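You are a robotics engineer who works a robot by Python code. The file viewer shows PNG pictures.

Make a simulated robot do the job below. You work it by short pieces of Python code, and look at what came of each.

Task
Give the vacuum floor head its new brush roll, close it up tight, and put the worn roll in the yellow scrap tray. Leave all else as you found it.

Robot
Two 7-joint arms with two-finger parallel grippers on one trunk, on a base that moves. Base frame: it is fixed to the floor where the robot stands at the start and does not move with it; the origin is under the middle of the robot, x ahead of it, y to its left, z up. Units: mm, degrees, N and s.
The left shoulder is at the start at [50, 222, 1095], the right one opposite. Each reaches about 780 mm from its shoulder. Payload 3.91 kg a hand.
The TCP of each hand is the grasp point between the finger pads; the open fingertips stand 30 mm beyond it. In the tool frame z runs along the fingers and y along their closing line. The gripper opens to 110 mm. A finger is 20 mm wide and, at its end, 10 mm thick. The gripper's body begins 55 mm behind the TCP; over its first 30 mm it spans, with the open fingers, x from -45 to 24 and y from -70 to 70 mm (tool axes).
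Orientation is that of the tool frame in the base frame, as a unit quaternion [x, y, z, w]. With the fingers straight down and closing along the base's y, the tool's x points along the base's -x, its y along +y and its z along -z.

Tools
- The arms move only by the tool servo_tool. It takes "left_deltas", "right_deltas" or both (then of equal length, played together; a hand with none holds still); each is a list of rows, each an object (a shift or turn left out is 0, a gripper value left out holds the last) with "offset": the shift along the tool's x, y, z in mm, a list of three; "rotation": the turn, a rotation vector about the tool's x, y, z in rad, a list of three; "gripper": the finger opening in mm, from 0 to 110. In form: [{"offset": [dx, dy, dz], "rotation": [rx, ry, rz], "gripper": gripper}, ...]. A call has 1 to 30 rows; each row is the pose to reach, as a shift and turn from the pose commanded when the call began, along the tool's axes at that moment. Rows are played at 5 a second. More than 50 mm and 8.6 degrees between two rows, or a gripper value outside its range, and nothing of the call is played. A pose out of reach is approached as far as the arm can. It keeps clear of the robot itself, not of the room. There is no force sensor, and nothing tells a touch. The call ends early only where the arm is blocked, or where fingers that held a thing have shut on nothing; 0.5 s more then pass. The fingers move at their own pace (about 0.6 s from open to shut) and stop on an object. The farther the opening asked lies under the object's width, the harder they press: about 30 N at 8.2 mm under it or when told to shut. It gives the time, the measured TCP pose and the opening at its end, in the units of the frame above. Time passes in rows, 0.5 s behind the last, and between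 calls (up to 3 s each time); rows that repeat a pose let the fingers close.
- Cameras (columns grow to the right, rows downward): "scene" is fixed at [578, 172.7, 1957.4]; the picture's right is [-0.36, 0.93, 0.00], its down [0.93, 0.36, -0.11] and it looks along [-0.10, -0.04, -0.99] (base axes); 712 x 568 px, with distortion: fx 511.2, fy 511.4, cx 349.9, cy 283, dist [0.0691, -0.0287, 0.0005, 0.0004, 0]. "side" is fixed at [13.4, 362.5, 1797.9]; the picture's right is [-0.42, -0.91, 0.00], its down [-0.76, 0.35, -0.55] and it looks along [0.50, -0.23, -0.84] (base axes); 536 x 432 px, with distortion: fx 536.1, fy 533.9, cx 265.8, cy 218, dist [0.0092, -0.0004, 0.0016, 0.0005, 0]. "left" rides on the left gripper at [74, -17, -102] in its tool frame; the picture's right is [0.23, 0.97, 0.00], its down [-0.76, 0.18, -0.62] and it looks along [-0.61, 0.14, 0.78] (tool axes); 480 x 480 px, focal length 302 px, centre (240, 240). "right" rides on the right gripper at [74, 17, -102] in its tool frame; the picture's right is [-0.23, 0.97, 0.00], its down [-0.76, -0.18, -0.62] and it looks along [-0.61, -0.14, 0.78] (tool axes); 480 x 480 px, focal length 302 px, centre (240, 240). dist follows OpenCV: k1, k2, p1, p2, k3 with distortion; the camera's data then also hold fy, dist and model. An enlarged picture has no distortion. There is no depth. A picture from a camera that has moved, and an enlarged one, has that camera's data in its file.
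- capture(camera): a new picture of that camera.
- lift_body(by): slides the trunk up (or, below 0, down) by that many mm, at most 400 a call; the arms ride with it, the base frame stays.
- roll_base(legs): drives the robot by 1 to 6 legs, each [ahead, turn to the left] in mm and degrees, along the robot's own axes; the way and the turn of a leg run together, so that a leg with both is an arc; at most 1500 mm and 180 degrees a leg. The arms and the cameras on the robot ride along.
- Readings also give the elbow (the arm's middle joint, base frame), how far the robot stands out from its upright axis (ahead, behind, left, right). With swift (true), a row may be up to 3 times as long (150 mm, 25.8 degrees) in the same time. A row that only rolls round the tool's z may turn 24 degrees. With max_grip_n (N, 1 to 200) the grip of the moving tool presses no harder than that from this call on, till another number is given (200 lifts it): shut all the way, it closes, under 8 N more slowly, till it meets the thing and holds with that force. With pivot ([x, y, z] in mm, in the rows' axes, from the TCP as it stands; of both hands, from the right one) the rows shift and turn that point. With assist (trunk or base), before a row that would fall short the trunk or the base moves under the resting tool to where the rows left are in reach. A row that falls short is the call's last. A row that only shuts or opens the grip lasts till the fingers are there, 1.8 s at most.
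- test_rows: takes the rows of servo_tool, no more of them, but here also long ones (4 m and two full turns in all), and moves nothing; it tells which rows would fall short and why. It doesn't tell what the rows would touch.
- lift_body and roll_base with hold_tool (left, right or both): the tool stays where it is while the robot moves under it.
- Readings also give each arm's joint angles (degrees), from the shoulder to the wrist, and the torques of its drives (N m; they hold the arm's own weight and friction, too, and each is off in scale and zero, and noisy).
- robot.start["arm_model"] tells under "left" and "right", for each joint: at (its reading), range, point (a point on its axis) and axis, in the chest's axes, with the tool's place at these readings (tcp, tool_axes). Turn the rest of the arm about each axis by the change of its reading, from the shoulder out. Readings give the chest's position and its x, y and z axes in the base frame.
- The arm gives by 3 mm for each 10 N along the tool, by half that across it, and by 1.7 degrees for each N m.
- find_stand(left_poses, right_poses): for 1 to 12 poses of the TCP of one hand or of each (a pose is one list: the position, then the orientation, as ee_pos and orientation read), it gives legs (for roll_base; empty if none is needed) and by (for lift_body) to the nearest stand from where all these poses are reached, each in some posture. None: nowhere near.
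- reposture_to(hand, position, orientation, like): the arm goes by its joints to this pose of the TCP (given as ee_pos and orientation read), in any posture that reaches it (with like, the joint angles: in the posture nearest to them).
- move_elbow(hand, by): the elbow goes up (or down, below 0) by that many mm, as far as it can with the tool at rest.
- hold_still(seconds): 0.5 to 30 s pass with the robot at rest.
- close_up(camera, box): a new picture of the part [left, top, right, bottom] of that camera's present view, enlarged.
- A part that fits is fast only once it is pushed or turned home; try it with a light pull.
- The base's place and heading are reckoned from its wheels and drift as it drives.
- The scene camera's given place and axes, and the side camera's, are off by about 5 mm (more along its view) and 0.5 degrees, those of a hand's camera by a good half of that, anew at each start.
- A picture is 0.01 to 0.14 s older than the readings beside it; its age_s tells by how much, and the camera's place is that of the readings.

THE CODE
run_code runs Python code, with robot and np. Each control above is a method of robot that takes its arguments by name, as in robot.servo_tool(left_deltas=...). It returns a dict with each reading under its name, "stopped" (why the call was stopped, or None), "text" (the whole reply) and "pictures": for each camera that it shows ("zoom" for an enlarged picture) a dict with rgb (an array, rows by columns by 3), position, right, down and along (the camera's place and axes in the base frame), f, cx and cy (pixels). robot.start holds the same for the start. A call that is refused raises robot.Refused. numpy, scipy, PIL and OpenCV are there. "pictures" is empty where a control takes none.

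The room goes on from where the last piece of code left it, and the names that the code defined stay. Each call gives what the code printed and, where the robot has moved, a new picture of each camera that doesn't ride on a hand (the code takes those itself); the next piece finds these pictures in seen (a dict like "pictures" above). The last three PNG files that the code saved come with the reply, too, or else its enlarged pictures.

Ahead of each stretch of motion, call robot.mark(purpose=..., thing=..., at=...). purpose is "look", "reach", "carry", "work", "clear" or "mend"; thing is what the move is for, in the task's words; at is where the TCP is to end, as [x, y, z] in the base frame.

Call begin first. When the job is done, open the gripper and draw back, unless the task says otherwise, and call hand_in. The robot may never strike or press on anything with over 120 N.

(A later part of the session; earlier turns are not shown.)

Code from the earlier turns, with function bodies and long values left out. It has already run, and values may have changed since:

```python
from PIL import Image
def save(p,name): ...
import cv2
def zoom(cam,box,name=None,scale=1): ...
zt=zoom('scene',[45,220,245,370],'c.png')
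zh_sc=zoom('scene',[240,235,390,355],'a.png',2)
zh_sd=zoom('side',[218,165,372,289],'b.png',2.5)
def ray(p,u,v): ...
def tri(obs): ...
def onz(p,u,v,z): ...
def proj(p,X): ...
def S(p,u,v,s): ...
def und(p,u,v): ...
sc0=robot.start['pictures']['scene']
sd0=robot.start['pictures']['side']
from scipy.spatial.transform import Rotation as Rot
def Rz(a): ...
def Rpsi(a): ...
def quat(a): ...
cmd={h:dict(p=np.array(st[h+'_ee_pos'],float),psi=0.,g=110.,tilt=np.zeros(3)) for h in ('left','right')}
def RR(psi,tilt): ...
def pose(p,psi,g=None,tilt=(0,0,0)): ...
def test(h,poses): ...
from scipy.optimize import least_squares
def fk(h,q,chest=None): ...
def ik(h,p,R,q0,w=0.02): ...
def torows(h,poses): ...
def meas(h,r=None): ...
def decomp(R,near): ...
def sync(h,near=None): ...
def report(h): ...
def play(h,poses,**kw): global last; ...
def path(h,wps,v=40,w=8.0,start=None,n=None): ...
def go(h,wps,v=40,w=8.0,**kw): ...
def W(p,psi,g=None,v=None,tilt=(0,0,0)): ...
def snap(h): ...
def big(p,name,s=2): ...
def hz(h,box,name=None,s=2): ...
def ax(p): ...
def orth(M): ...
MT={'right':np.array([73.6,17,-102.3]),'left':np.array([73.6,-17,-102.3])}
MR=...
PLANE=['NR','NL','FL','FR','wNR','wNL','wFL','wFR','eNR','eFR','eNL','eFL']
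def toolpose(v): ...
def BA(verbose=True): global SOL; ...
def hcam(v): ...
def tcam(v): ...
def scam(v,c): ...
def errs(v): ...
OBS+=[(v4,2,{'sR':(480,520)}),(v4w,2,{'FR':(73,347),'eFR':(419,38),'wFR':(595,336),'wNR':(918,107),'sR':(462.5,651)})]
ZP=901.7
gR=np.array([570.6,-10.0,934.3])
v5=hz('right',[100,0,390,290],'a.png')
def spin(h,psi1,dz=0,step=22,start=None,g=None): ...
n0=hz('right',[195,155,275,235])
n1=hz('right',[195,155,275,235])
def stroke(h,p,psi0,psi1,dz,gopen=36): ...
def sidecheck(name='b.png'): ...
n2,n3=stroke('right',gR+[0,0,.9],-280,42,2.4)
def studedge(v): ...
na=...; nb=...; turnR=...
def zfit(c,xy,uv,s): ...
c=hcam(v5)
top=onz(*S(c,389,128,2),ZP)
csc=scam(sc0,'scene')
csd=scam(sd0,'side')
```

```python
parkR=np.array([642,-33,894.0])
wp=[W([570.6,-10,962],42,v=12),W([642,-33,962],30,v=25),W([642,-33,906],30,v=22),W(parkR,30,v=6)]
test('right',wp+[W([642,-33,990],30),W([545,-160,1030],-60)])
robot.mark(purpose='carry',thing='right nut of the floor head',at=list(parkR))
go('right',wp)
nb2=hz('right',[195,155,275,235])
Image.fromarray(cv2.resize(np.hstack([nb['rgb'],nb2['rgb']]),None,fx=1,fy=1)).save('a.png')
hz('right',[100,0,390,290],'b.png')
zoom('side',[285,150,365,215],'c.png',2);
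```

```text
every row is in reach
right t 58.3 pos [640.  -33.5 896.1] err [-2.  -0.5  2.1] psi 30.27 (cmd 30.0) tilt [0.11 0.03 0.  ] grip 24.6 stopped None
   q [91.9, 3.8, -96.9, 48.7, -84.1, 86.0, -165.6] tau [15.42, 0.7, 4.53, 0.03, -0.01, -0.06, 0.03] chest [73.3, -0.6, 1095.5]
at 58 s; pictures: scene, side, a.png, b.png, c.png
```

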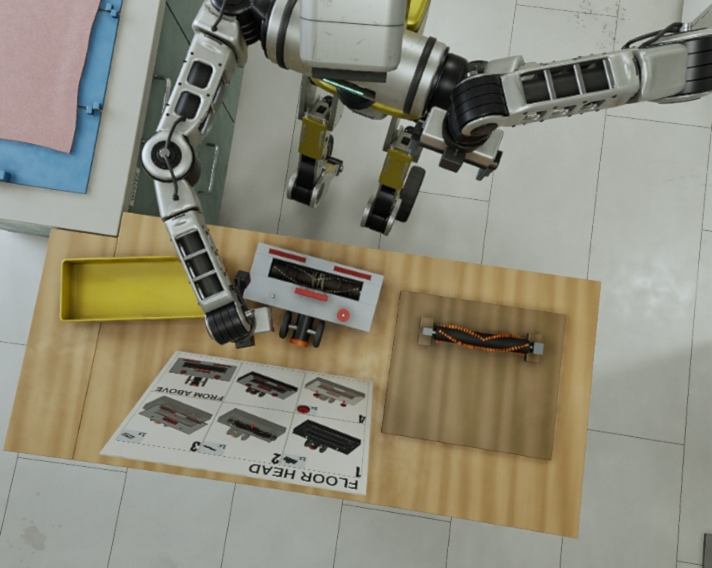

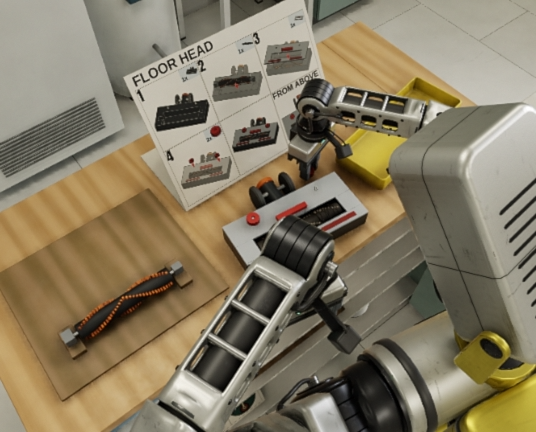

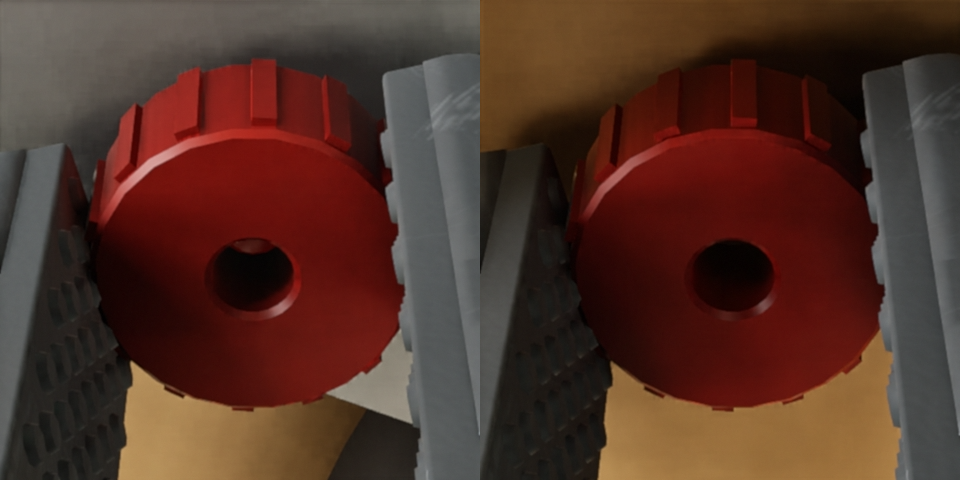

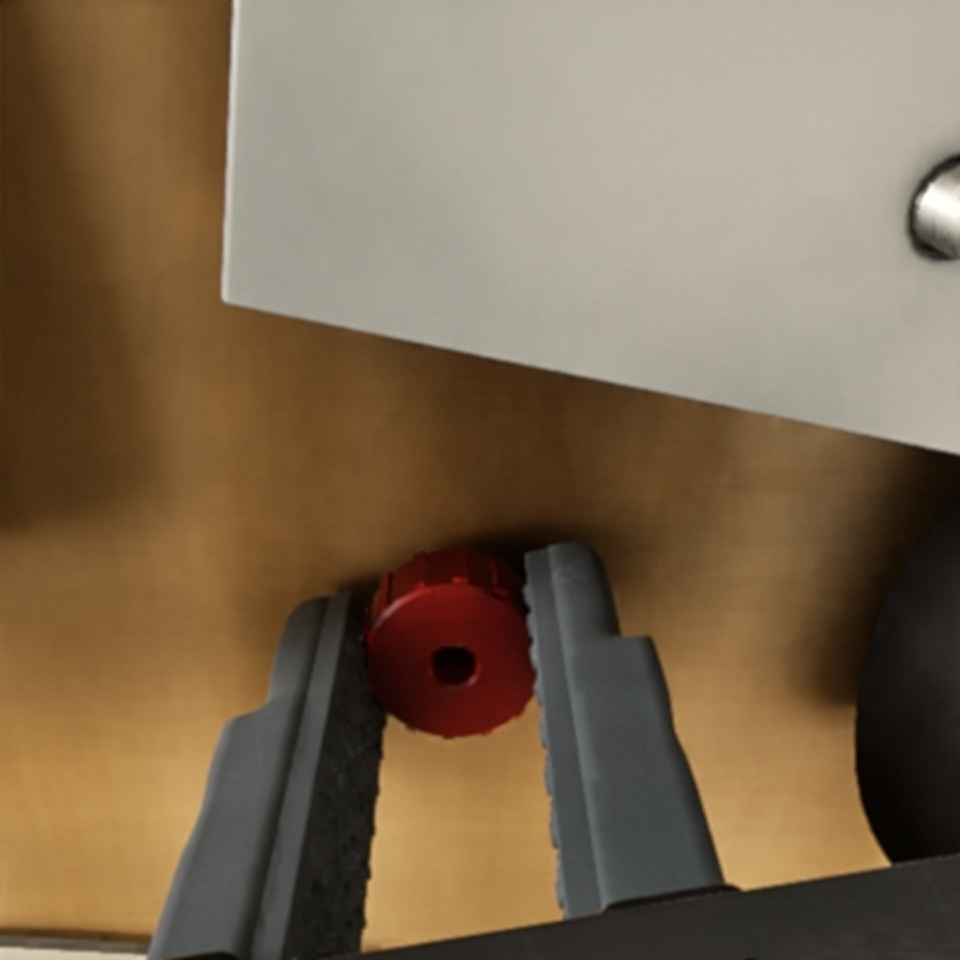

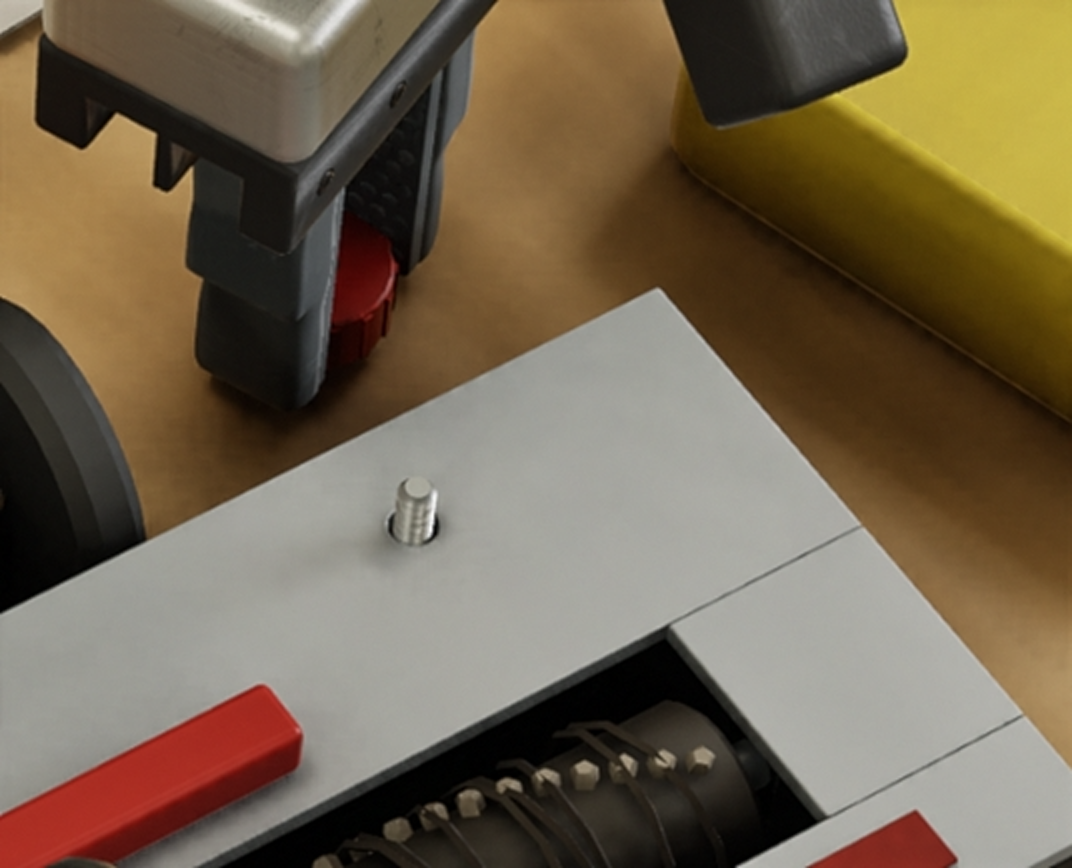

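```python
robot.mark(purpose='clear',thing='right nut of the floor head',at=[520,-190,1030])
a=pose(parkR,30,40)
play('right',[a]+path('right',[W([642,-33,975],30,40,v=28),W([520,-190,1030],-30,40)]))
q,e,el=ik('left',[548,142,1020],Rpsi(-5),[100,25,-90,80,-80,95,-140]);print(q,e,el)
robot.mark(purpose='reach',thing='left nut of the floor head',at=[555,140,934])
last=robot.reposture_to(hand='left',position=[548,142,1020],orientation=quat(-5),like=[float(x) for x in q])
cmd['left'].update(p=np.array([548,142,1020.]),psi=-5.,tilt=np.zeros(3));report('left');print(last['text'])
l1=hz('left',[90,0,400,310],'a.png')
s1=zoom('side',[218,165,372,289],'b.png',2.5)
```

```text
right t 61.6 pos [ 517.8 -191.3 1030.6] err [-2.2 -1.3  0.6] psi -29.66 (cmd -30.0) tilt [0.03 0.11 0.  ] grip 40.3 stopped None
   q [111.6, 43.6, -95.4, 97.6, -73.2, 97.4, -95.8] tau [11.84, -1.71, 5.91, -1.39, 0.14, 0.09, -0.07] chest [73.3, -0.6, 1095.3]
[ 104.12   33.17  -88.58   88.6   -78.3    99.35 -128.47] 0.0017249788988819349 [ 375.4  367.7 1159.2]
left t 65.7 pos [ 548.9  140.7 1019.3] err [ 0.9 -1.3 -0.7] psi -4.93 (cmd -5.0) tilt [ 0.11 -0.    0.  ] grip 109.9 stopped None
   q [103.0, 32.6, -87.0, 88.1, -79.4, 100.4, -128.3] tau [9.42, -0.24, 4.49, -1.1, -0.04, 0.09, 0.0] chest [73.4, -0.7, 1095.4]
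time: 65.7
left_ee_pos: [548.9, 140.7, 1019.3]
left_orientation: [0.043, 0.999, 0.001, 0.0]
left_gripper_width: 109.9
left_joint angles: [103.0, 32.6, -87.0, 88.1, -79.4, 100.4, -128.3]
left_joint torques: [9.42, -0.24, 4.49, -1.1, -0.04, 0.09, 0.0]
left_elbow: [376.8, 364.5, 1155.2]
right_ee_pos: [518.0, -191.1, 1030.4]
right_orientation: [0.257, 0.966, 0.001, 0.0]
right_gripper_width: 40.3
right_joint angles: [112.0, 43.6, -96.0, 97.6, -72.9, 97.1, -95.8]
right_joint torques: [12.12, -1.29, 5.78, -1.09, 0.07, -0.03, -0.01]
right_elbow: [338.8, -412.6, 1178.9]
trunk travel left (down, up): [-337.0, 145.0]
robot x, y, heading: [72.1, 1.1, 0.0]
stands out: [523.0, 293.0, 429.0, 478.0]
chest position: [73.4, -0.7, 1095.4]
chest axes: [[1.0, 0.0022, -0.0001], [-0.0022, 1.0, 0.0001], [0.0001, -0.0001, 1.0]]
at 66 s; pictures: scene, side, a.png, b.png
```

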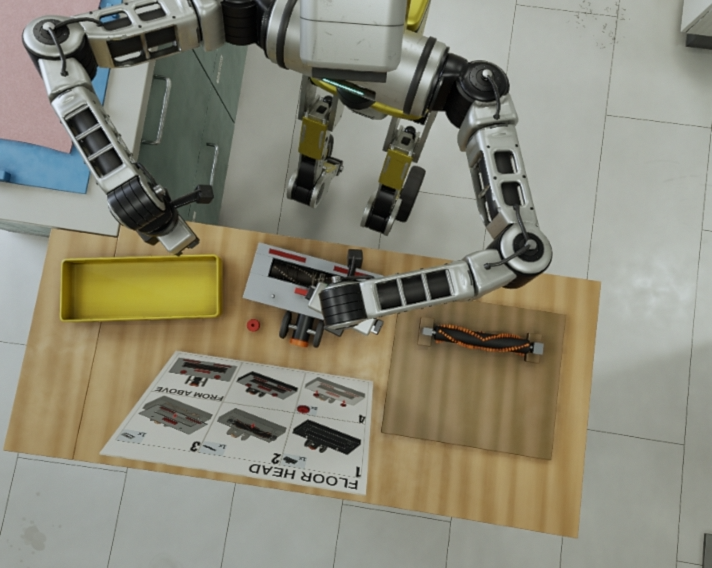

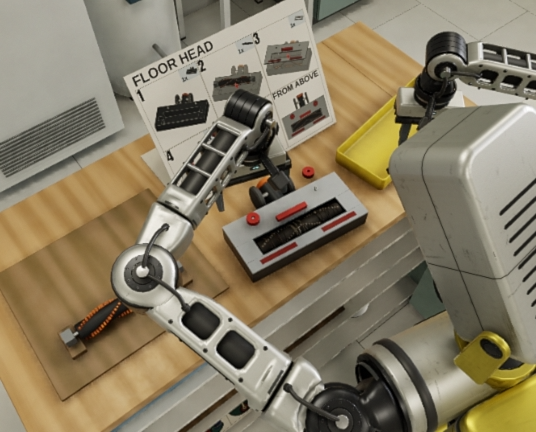

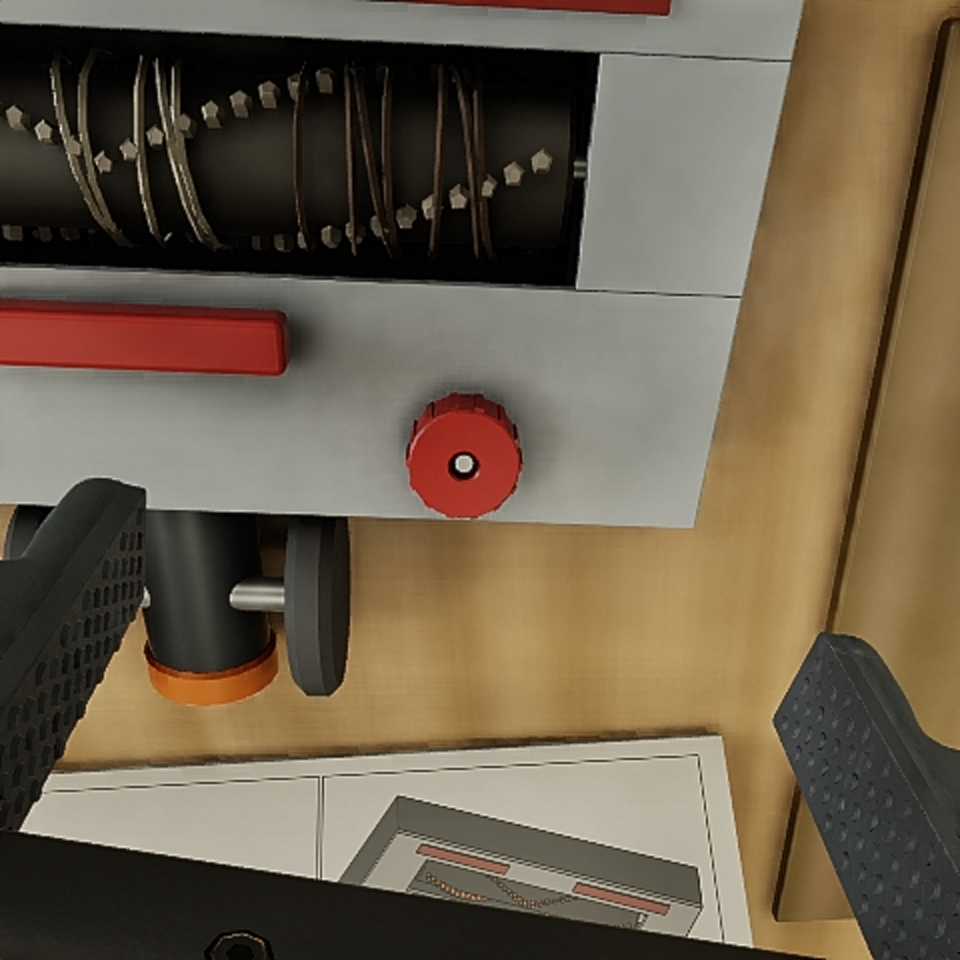

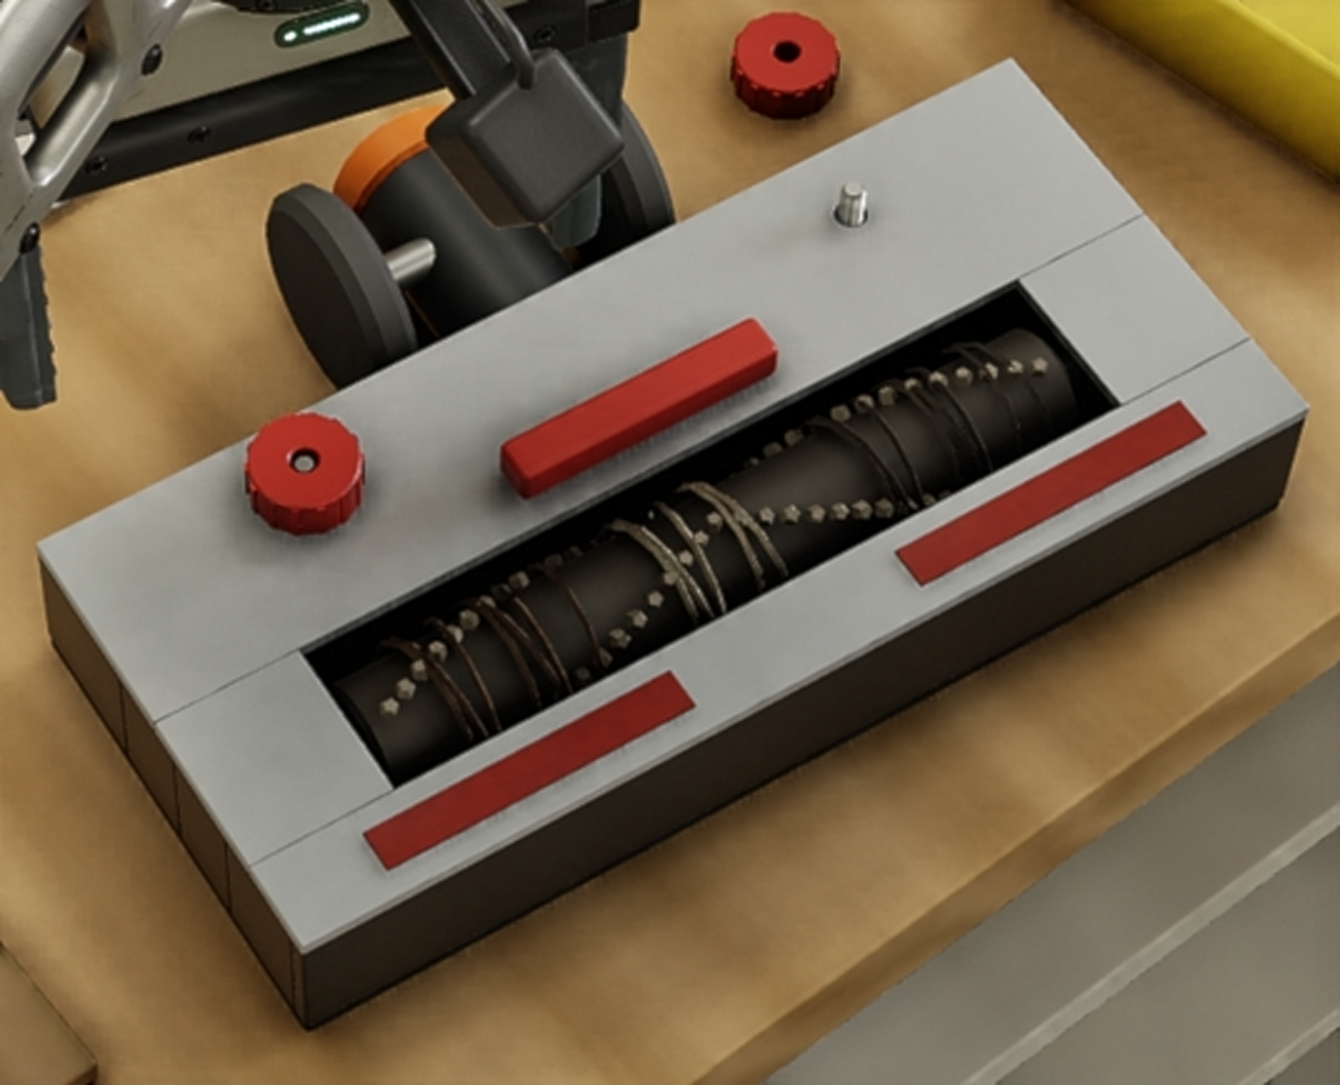

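```python
HC=np.array([522.,61,0])
def hmove(X,e): return Rz(e[2])@(X-HC)+HC+np.array([e[0],e[1],0])
def BA(verbose=True):
    global SOL
    names=sorted({k for _,_,o in OBS for k in o if k[:2] not in('t+','t-')})
    ids={v['id']:v for v,_,_ in OBS if 'id' in v};states=sorted({v['state'] for v,_,_ in OBS if 'state' in v})
    tp={i:toolpose(v) for i,v in ids.items()}
    idx={};x0=[]
    def add(k,val): idx[k]=slice(len(x0),len(x0)+len(val));x0.extend(SOL.get(k,val))
    for c in ('scene','side','left','right'): add(c,[0]*6)
    for i in ids: add(i,[0]*6)
    for i in states: add(i,[0]*3)
    add('tip_',[10,0,30])
    for n in names:
        ob=[S(v,*o[n],s) for v,s,o in OBS if n in o]
        add('P'+n,list(tri(ob)[0] if len(ob)>1 else onz(*ob[0],910)))
    x0=np.array(x0,float)
    def cam(v,x):
        if 'cam' in v:
            e=x[idx[v['cam']]];return v['position']+e[:3],Rot.from_rotvec(np.radians(e[3:])).as_matrix()@orth(ax(v)),None,None
        h=v['hand'];e=x[idx[h]];d=x[idx[v['id']]];t,R=tp[v['id']]
        t=t+d[:3];R=Rot.from_rotvec(np.radians(d[3:])).as_matrix()@R
        return t+R@(MT[h]+e[:3]),R@Rot.from_rotvec(np.radians(e[3:])).as_matrix()@MR[h],t,R
    def f(x,show=0):
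        res=[];tip=x[idx['tip_']]
        for j,(v,s,o) in enumerate(OBS):
            c,A,t,R=cam(v,x);line=[]
            for k,uv in o.items():
                sg=1.2
                if k[:2] in('t+','t-'):
                    X=t+R@np.array([tip[0]*(1 if k[1]=='+' else -1),(v['gw']/2+tip[1])*(1 if k[2]=='+' else -1),tip[2]]);sg=2.5
                else:
                    X=x[idx['P'+k]]
                    if 'state' in v: X=hmove(X,x[idx[v['state']]])
                d=A.T@(X-c);u=(np.array([v['cx'],v['cy']])+v['f']*d[:2]/d[2]+.5)*s-.5
                res.extend((u-uv)/sg)
                if show: line.append('%s %.0f,%.0f'%(k,*(u-uv)))
            if show and j>=len(OBS)-show: print(v.get('id',v.get('cam')),' | '.join(line))
        for c in ('scene','side'): res.extend(x[idx[c]]/np.array([6,6,9,.5,.5,.5]))
        for c in ('left','right'): res.extend(x[idx[c]]/np.array([3,3,4,.3,.3,.3]))
        for i in ids: res.extend(x[idx[i]]/np.array([.7,.7,.7,.12,.12,.12]))
        res.extend((tip-[10,0,30])/np.array([1.5,.5,.7]))
        zs_=np.array([x[idx['P'+n]][2] for n in PLANE]);res.extend((zs_-zs_.mean())/.15)
        return np.array(res)
    s=least_squares(f,x0,loss='soft_l1',f_scale=2.,max_nfev=25)
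    SOL={k:s.x[i] for k,i in idx.items()}
    if verbose: f(s.x,verbose)
s1['cam']='side';s1['state']='H1';l1['id']='L1';l1['state']='H1'
OBS+=[(s1,2.5,{'NR':(1308,408),'NL':(302,948),'FL':(37,544),'FR':(1011,58),'sR':(853,189),'sL':(304,464),'wNR':(1120,405),'wNL':(393,787),'wFL':(300,649),'wFR':(1018,280),
 'eNR':(1250,339),'eFR':(1144,214),'eNL':(250,867),'eFL':(156,723),'r1':(1207,432),'r2':(921,586),'r3':(895,552),'r4':(1180,400),'l1':(696,705),'l2':(387,870),'l3':(362,833),'l4':(671,671)}),
 (l1,2,{'sL':(463.5,463.5),'FL':(694,528),'eFL':(741,296),'eNL':(793,61),'wNL':(601,53),'wFL':(577,289),'l3':(670,15),'t+-':(146,489),'t++':(822,632),'t-+':(773,720)})]
BA(2)
for k in ('left','right','L1','H1','tip_','PFL'): print(k,SOL[k])
print(hmove(SOL['PsL'],SOL['H1']),hmove(SOL['PsR'],SOL['H1']),errs(l1))
print(onz(*S(scam(s1,'side'),786,50,2.5),861+14))
```

```text
side NR 0,0 | NL 1,-0 | FL -0,-0 | FR -1,0 | sR 0,-0 | sL 0,0 | wNR 1,0 | wNL 1,0 | wFL -0,0 | wFR -1,0 | eNR -0,-1 | eFR -0,0 | eNL -0,-0 | eFL 0,-0 | r1 -0,0 | r2 0,-0 | r3 -0,-0 | r4 -0,0 | l1 -0,0 | l2 0,-0 | l3 0,-0 | l4 -1,-0
L1 sL 1,0 | FL 0,-0 | eFL 1,0 | eNL -0,-1 | wNL 0,2 | wFL -1,-1 | l3 0,-1 | t+- -1,-1 | t++ -0,-0 | t-+ -0,1
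left [ 3.26 -4.83 -2.31 -0.05  0.08 -0.07]
right [-1.38  1.78 -0.47  0.14 -0.02  0.05]
L1 [-0.08  0.44 -0.12  0.02  0.01  0.04]
H1 [-1.89 -0.27  0.04]
tip_ [ 9.67  0.61 30.07]
PFL [568.46 200.63 902.05]
[554.16 139.1  912.09] [569.47 -10.07 912.43] (array([ 0.9, -1.3, -0.7]), array([ 2.1 , -1.68, -1.  ]), array([ 0.11, -0.  ,  0.07]), array([0.27, 0.04, 0.12]))
[638.14 -31.03 875.  ]
at 66 s; pictures: none, as the robot has not moved
```

```python
gL=np.array([554.0,139.3,934.6])
wp=[W([554,139.3,962],-38,42,v=25),W(gL,-38,42,v=14)]
test('left',wp+[W(gL,120),W(gL,284),W(gL,290)])
go('left',wp)
l2=hz('left',[90,0,380,290],'a.png')
print((proj(tcam(l2),[0,0,22.4])+.5)*2-.5, errs(l2))
```

```text
every row is in reach
left t 67.6 pos [552.9 137.7 934.8] err [-1.1 -1.6  0.2] psi -37.92 (cmd -38.0) tilt [-0.15 -0.07 -0.  ] grip 41.9 stopped None
   q [93.2, 33.3, -89.1, 90.6, -87.2, 92.6, -160.8] tau [9.58, 0.16, 4.51, -0.67, 0.05, 0.17, -0.02] chest [73.2, -0.6, 1095.4]
[521.28 683.88] (array([-1.1, -1.6,  0.2]), array([-0.14, -0.52, -0.7 ]), array([-0.15, -0.07,  0.08]), array([ 0.03, -0.07, -0.09]))
at 68 s; pictures: scene, side, a.png
```

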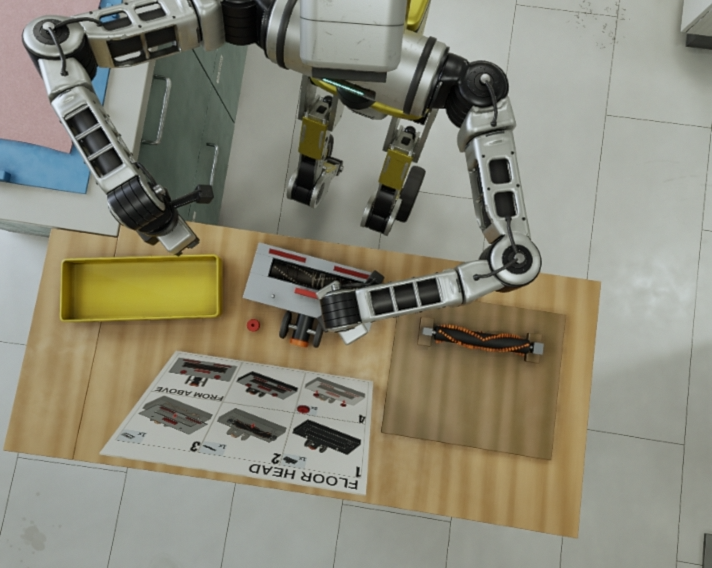

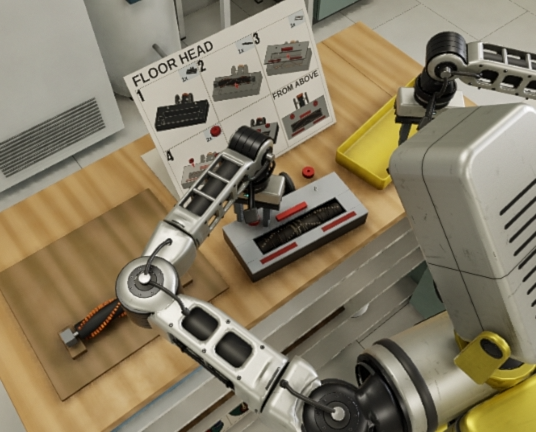

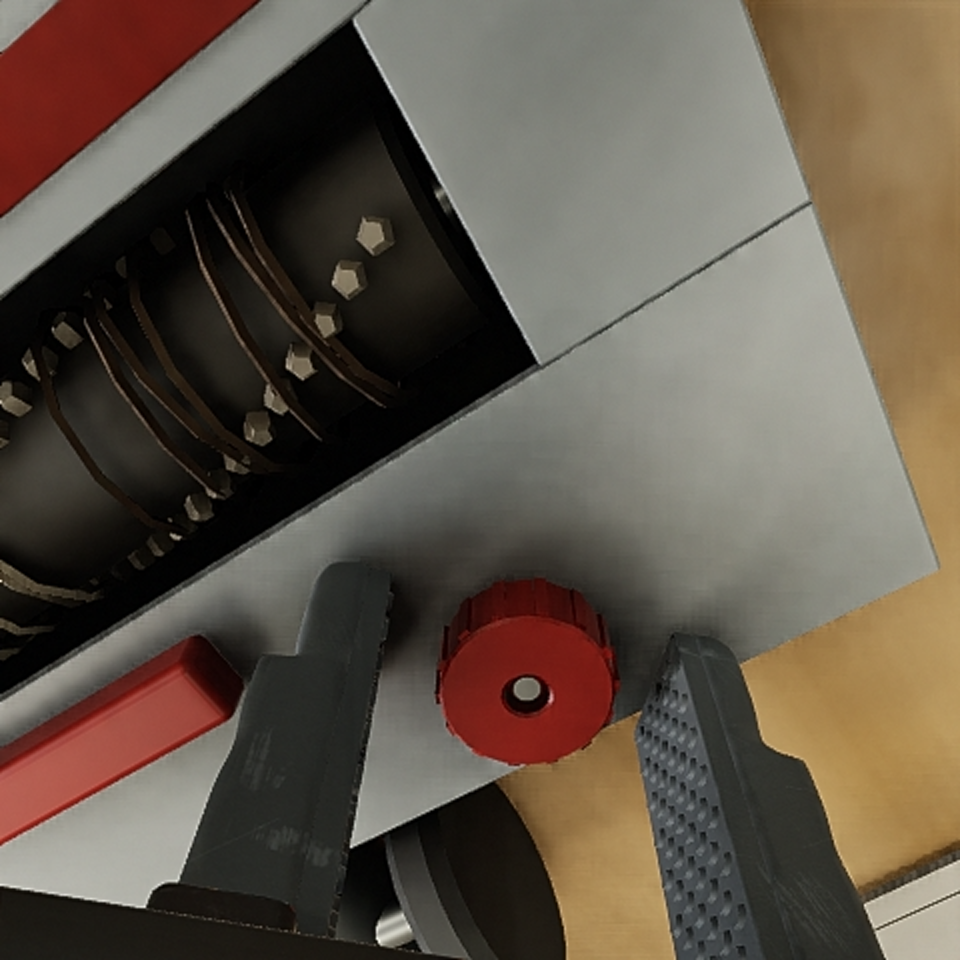

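```python
l2['id']='L2';l2['state']='H1'
OBS+=[(l2,2,{'sL':(527,688),'FL':(940,567),'eFL':(810,202),'wNL':(352,20),'wFL':(539,366),'t+-':(392,573),'t++':(673,632),'t-+':(634,735)})]
BA(2)
t,R=toolpose(l2);d=hmove(SOL['PsL'],SOL['H1'])-t-SOL['L2'][:3];print(SOL['left'],SOL['L2'],d)
assert np.linalg.norm(d[:2])<2
gL=gL+np.r_[d[:2]*.8,0]
robot.mark(purpose='work',thing='left nut of the floor head',at=list(gL))
play('left',[pose(gL,-40,36),pose(gL,-40,0)])
LB=[208,163,288,243]
na=hz('left',LB)
ps=[-36,-28,-16,0,20]+list(np.linspace(43,277,11))+[288]
play('left',[pose(gL+[0,0,(a+40)/360*1.2],a) for a in ps]);turnL=328
nb=hz('left',LB)
Image.fromarray(cv2.resize(np.hstack([na['rgb'],nb['rgb']]),None,fx=1.5,fy=1.5)).save('a.png')
sidecheck()
```

```text
L1 sL 1,0 | FL 0,-0 | eFL 0,1 | eNL -0,-1 | wNL -0,1 | wFL -1,-1 | l3 0,-1 | t+- -1,-0 | t++ 0,0 | t-+ -0,2
L2 sL -0,0 | FL -0,0 | eFL -0,-1 | wNL 0,0 | wFL -0,-0 | t+- 1,-0 | t++ 0,0 | t-+ -0,-1
[ 3.51 -4.8  -2.11 -0.07  0.   -0.03] [-0.22 -0.18 -0.3  -0.01 -0.01 -0.03] [  0.76   0.59 -22.06]
left t 68.3 pos [554.1 138.4 933.3] err [-0.51 -1.37 -1.3 ] psi -40.13 (cmd -40.0) tilt [-0.11  0.04  0.  ] grip 24.5 stopped None
   q [93.2, 33.3, -89.1, 90.2, -87.2, 92.7, -163.1] tau [9.51, 0.21, 4.74, -0.63, -0.24, -0.06, -0.06] chest [73.2, -0.6, 1095.4]
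left t 72.1 pos [553.9 139.6 936.1] err [-0.71 -0.17  0.41] psi 288.23 (cmd 288.0) tilt [-0.09  0.07  0.  ] grip 24.5 stopped None
   q [98.9, 33.1, -96.9, 90.4, -82.6, 87.9, 164.7] tau [10.6, -0.91, 5.67, -0.86, 0.18, -0.29, 0.06] chest [73.5, -0.3, 1095.3]
at 72 s; pictures: scene, side, a.png, b.png
```

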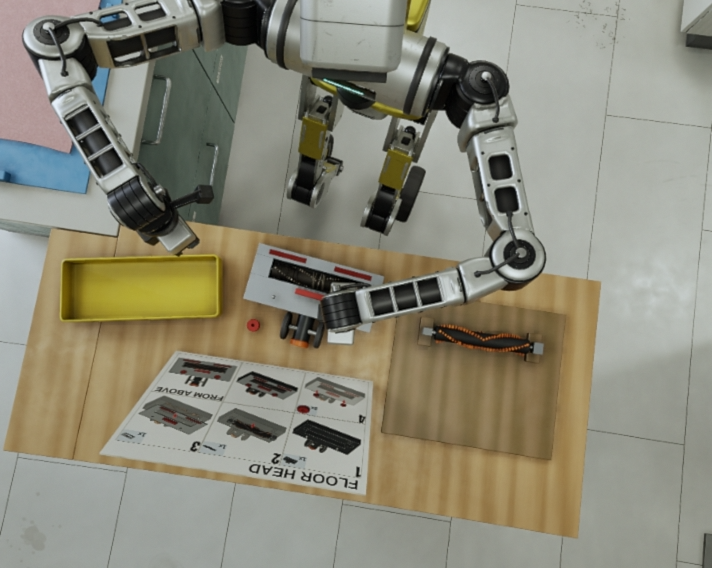

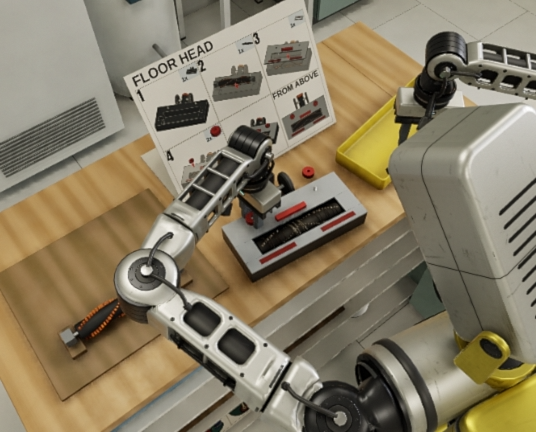

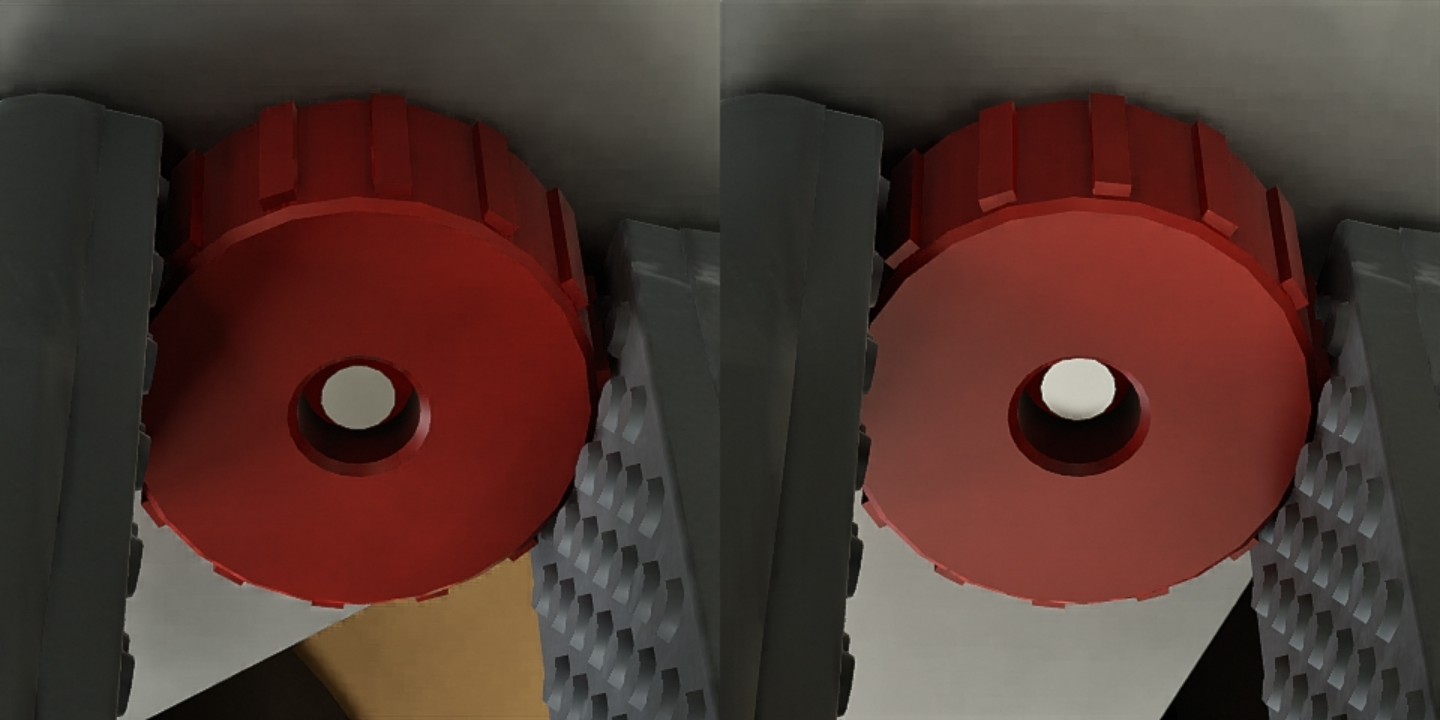

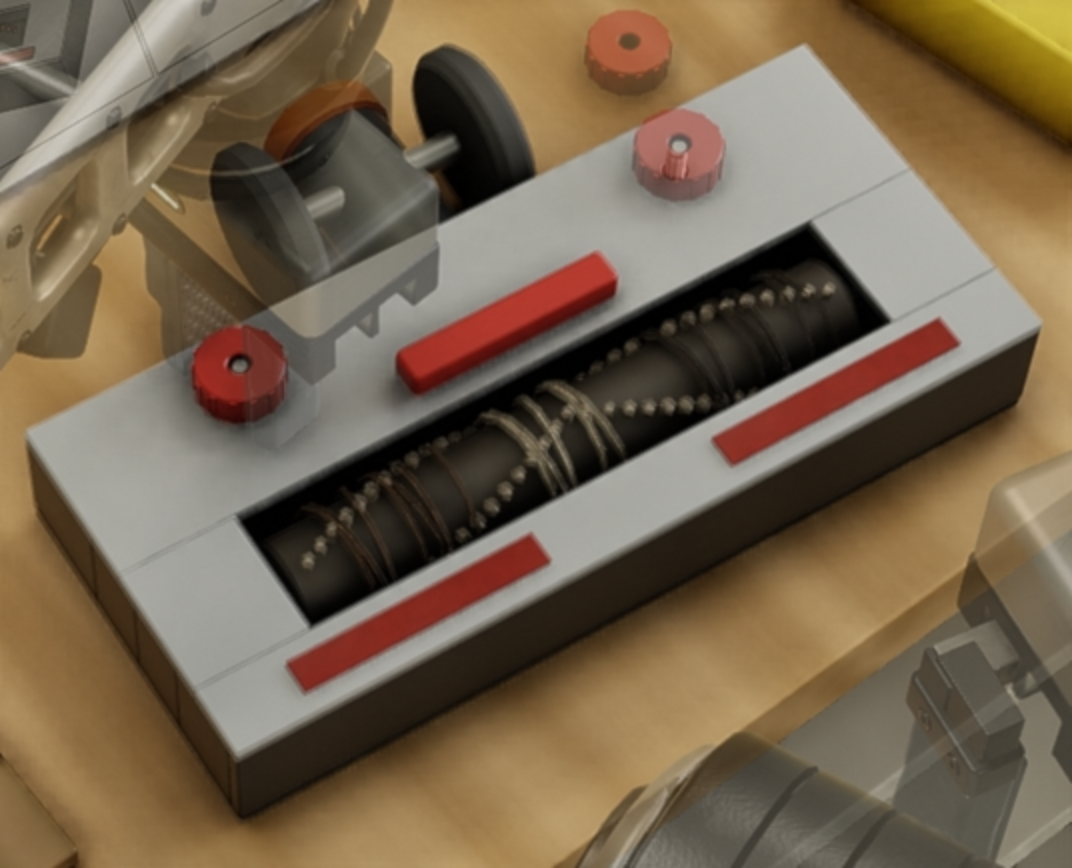

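```python
BOX={'right':[195,155,275,235],'left':LB}
def stroke(h,p,psi0,psi1,dz,gopen=36,name='a.png'):
    c=cmd[h];p=np.array(p,float)
    a=pose(c['p'],c['psi'],gopen);b=pose(p,c['psi'])
    play(h,[a]+spin(h,psi0,0,23.6,start=b)+[pose(p,psi0,0)])
    if last['stopped']: raise RuntimeError(last['text'])
    na=hz(h,BOX[h])
    play(h,spin(h,psi1,dz,23.6))
    if last['stopped']: raise RuntimeError(last['text'])
    nb=hz(h,BOX[h])
    Image.fromarray(cv2.resize(np.hstack([na['rgb'],nb['rgb']]),None,fx=1.5,fy=1.5)).save(name)
    return na,nb
stroke('left',gL+[0,0,turnL/360],-40,288,1.1,name='a.png');turnL+=328
stroke('left',gL+[0,0,turnL/360],-40,288,1.8,name='b.png');turnL+=328
```

```text
left t 76.4 pos [555.1 139.  936.9] err [ 0.49 -0.77  1.39] psi -40.13 (cmd -40.0) tilt [ 0.11 -0.04  0.  ] grip 24.2 stopped None
   q [94.1, 33.3, -89.9, 90.3, -86.6, 92.4, -163.2] tau [9.56, 0.19, 5.11, -0.07, 0.24, -0.23, -0.03] chest [73.4, -0.5, 1094.7]
left t 80.0 pos [554.6 138.9 936.8] err [-0.01 -0.87  0.19] psi 288.23 (cmd 288.0) tilt [-0.16 -0.03 -0.  ] grip 24.1 stopped None
   q [99.8, 33.1, -97.9, 90.3, -81.6, 87.4, 164.5] tau [8.34, -0.31, 4.02, -0.96, 0.03, 0.37, 0.01] chest [72.6, 0.4, 1095.0]
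left t 84.3 pos [554.3 140.5 937.6] err [-0.31  0.73  1.18] psi -40.09 (cmd -40.0) tilt [-0.36  0.01  0.  ] grip 24.2 stopped None
   q [93.7, 33.6, -89.1, 90.4, -86.6, 92.8, -163.2] tau [9.53, -0.02, 4.66, -0.39, -0.03, -0.02, 0.06] chest [73.3, 0.1, 1093.9]
left t 87.7 pos [555.  139.1 937.7] err [ 0.39 -0.67 -0.52] psi 287.82 (cmd 288.0) tilt [0.14 0.19 0.  ] grip 24.2 stopped None
   q [99.5, 33.0, -97.1, 90.2, -82.0, 88.2, 164.5] tau [10.63, -0.65, 5.28, -1.05, 0.06, -0.14, 0.05] chest [73.5, 0.2, 1094.4]
at 88 s; pictures: scene, side, a.png, b.png
```

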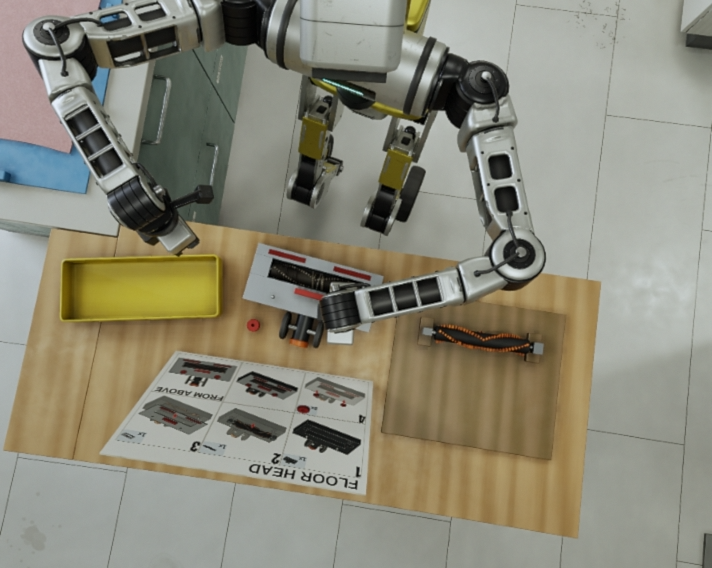

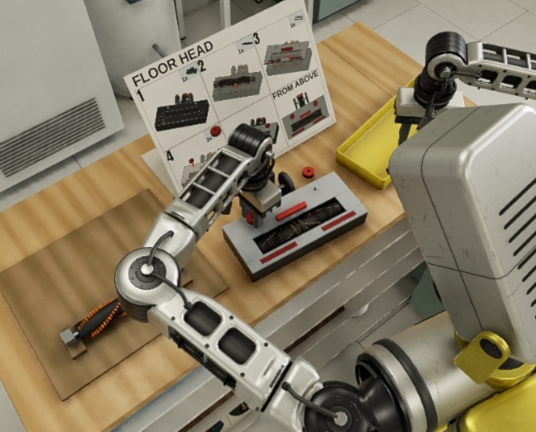

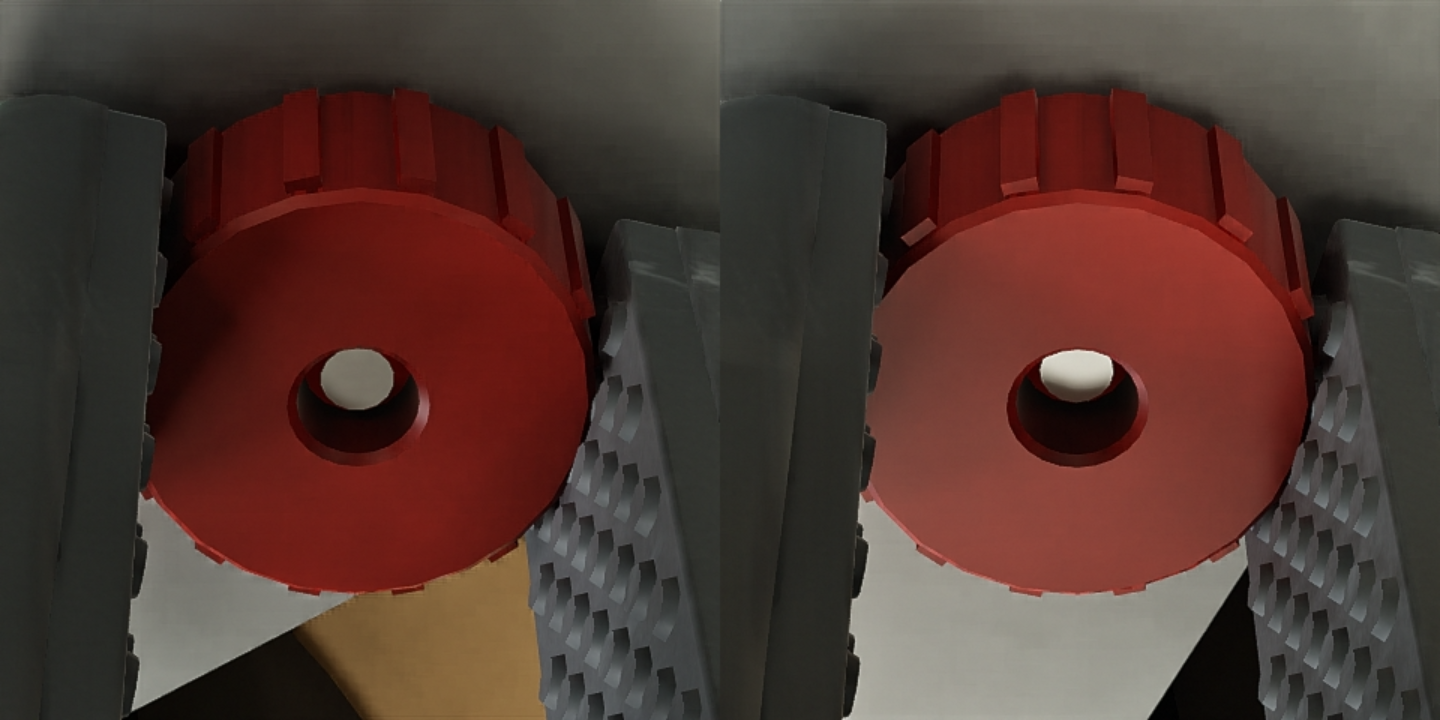

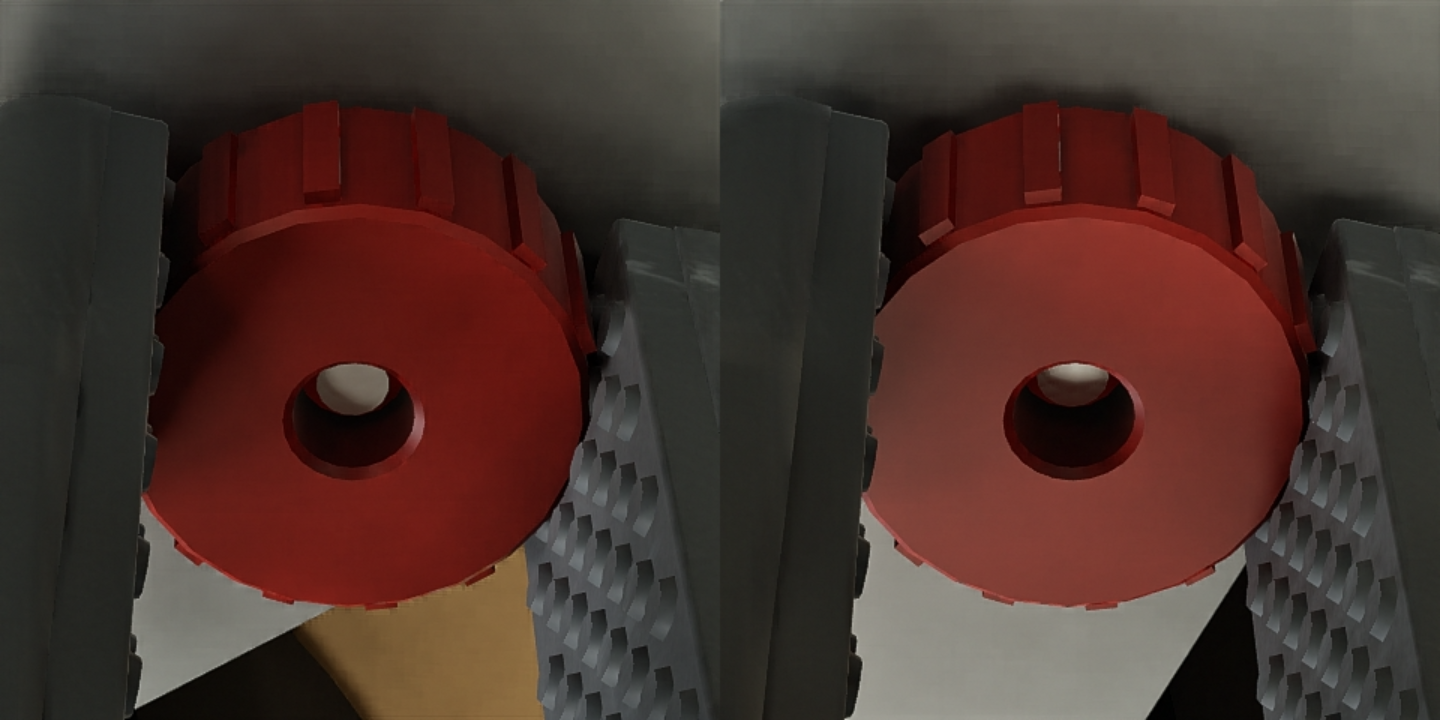

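```python
zgripL=gL[2]+turnL/360
na,nbL=stroke('left',gL+[0,0,turnL/360],-40,288,2.6,name='a.png');turnL+=328
```

```text
left t 92.0 pos [555.1 139.  937.3] err [ 0.49 -0.77 -0.03] psi -40.13 (cmd -40.0) tilt [-0.15 -0.07 -0.  ] grip 23.7 stopped None
   q [93.6, 33.3, -89.1, 90.4, -86.9, 92.8, -163.1] tau [9.43, 0.31, 4.61, -0.18, 0.08, -0.03, 0.07] chest [73.6, -0.3, 1096.0]
left t 95.4 pos [555.5 140.  939.3] err [ 0.89  0.23 -0.63] psi 287.98 (cmd 288.0) tilt [-0.04 -0.25 -0.  ] grip 23.7 stopped None
   q [99.6, 33.2, -96.9, 90.4, -82.2, 88.3, 164.5] tau [9.7, -0.3, 4.65, -0.82, 0.01, -0.03, 0.04] chest [72.6, -0.4, 1094.2]
at 95 s; pictures: scene, side, a.png
```

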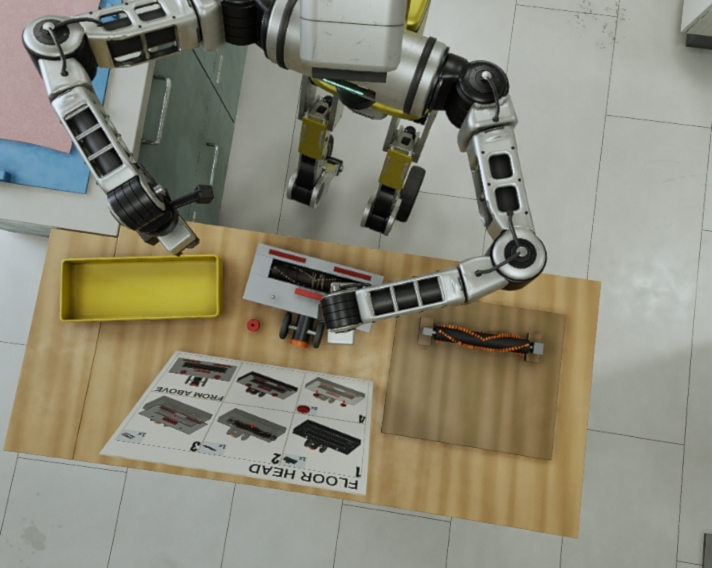

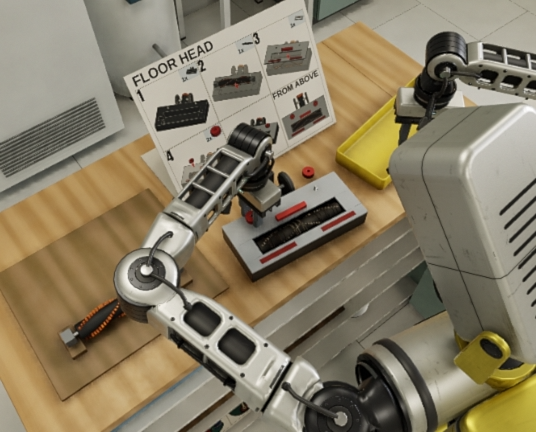

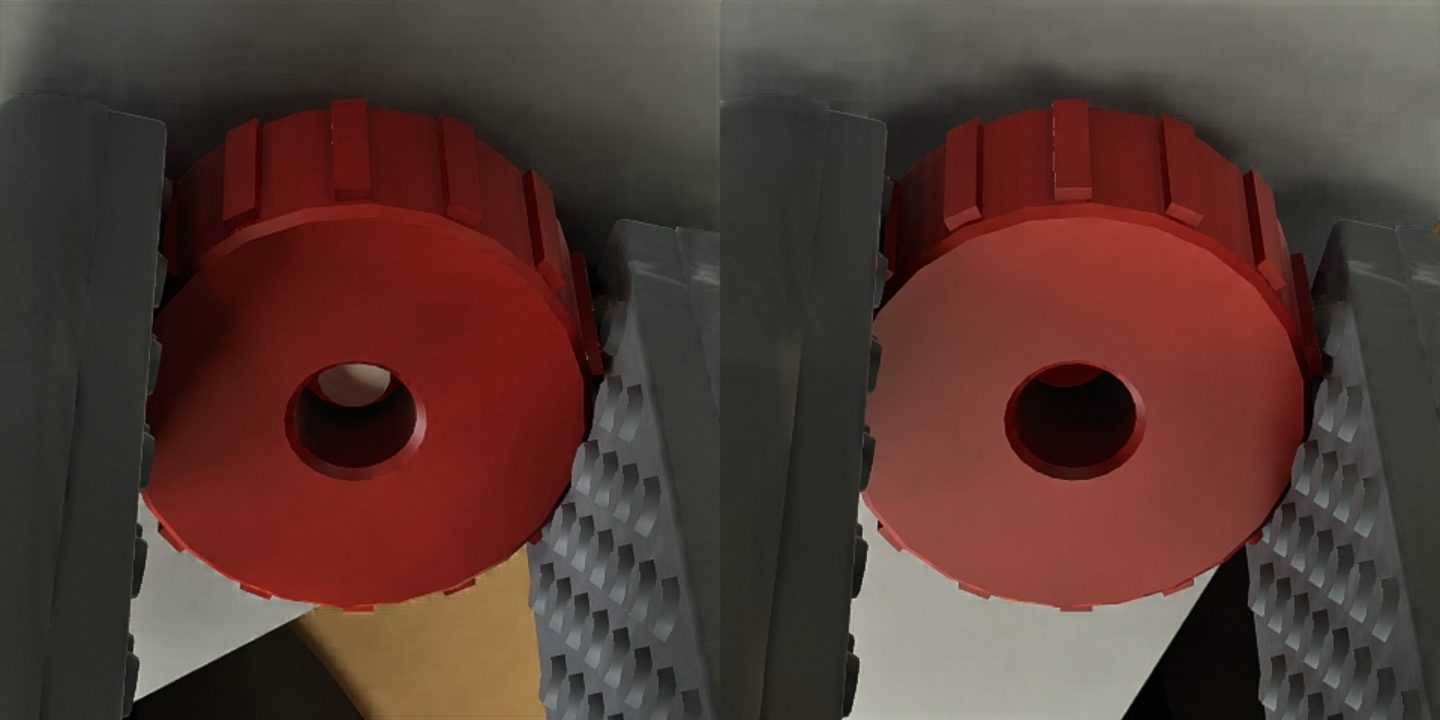

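```python
parkL=np.array([618,195,894.0])
wp=[W([*gL[:2],962],288,v=12),W([618,195,962],288,v=25),W([618,195,906],288,v=22),W(parkL,288,v=6)]
test('left',wp+[W([618,195,985],288),W([538,63,985],276),W([538,63,934],276),W([538,63,1000],276),W([608,452,1000],283),W([608,452,900],283)])
robot.mark(purpose='carry',thing='left nut of the floor head',at=list(parkL))
go('left',wp)
nbL2=hz('left',LB,'a.png',1)
s2=zoom('side',[218,165,372,289],'b.png',2.5)
c2=zoom('scene',[240,235,390,355],'c.png',2)
```

```text
every row is in reach
left t 97.9 pos [617.9 194.9 894.4] err [-0.1 -0.1  0.4] psi 287.82 (cmd 288.0) tilt [-0.04 -0.25 -0.  ] grip 23.7 stopped None
   q [94.5, 32.0, -100.0, 72.8, -84.2, 83.9, 147.9] tau [10.4, 0.53, 4.38, -0.19, -0.03, -0.09, 0.02] chest [72.7, -0.4, 1094.5]
at 98 s; pictures: scene, side, a.png, b.png, c.png
```

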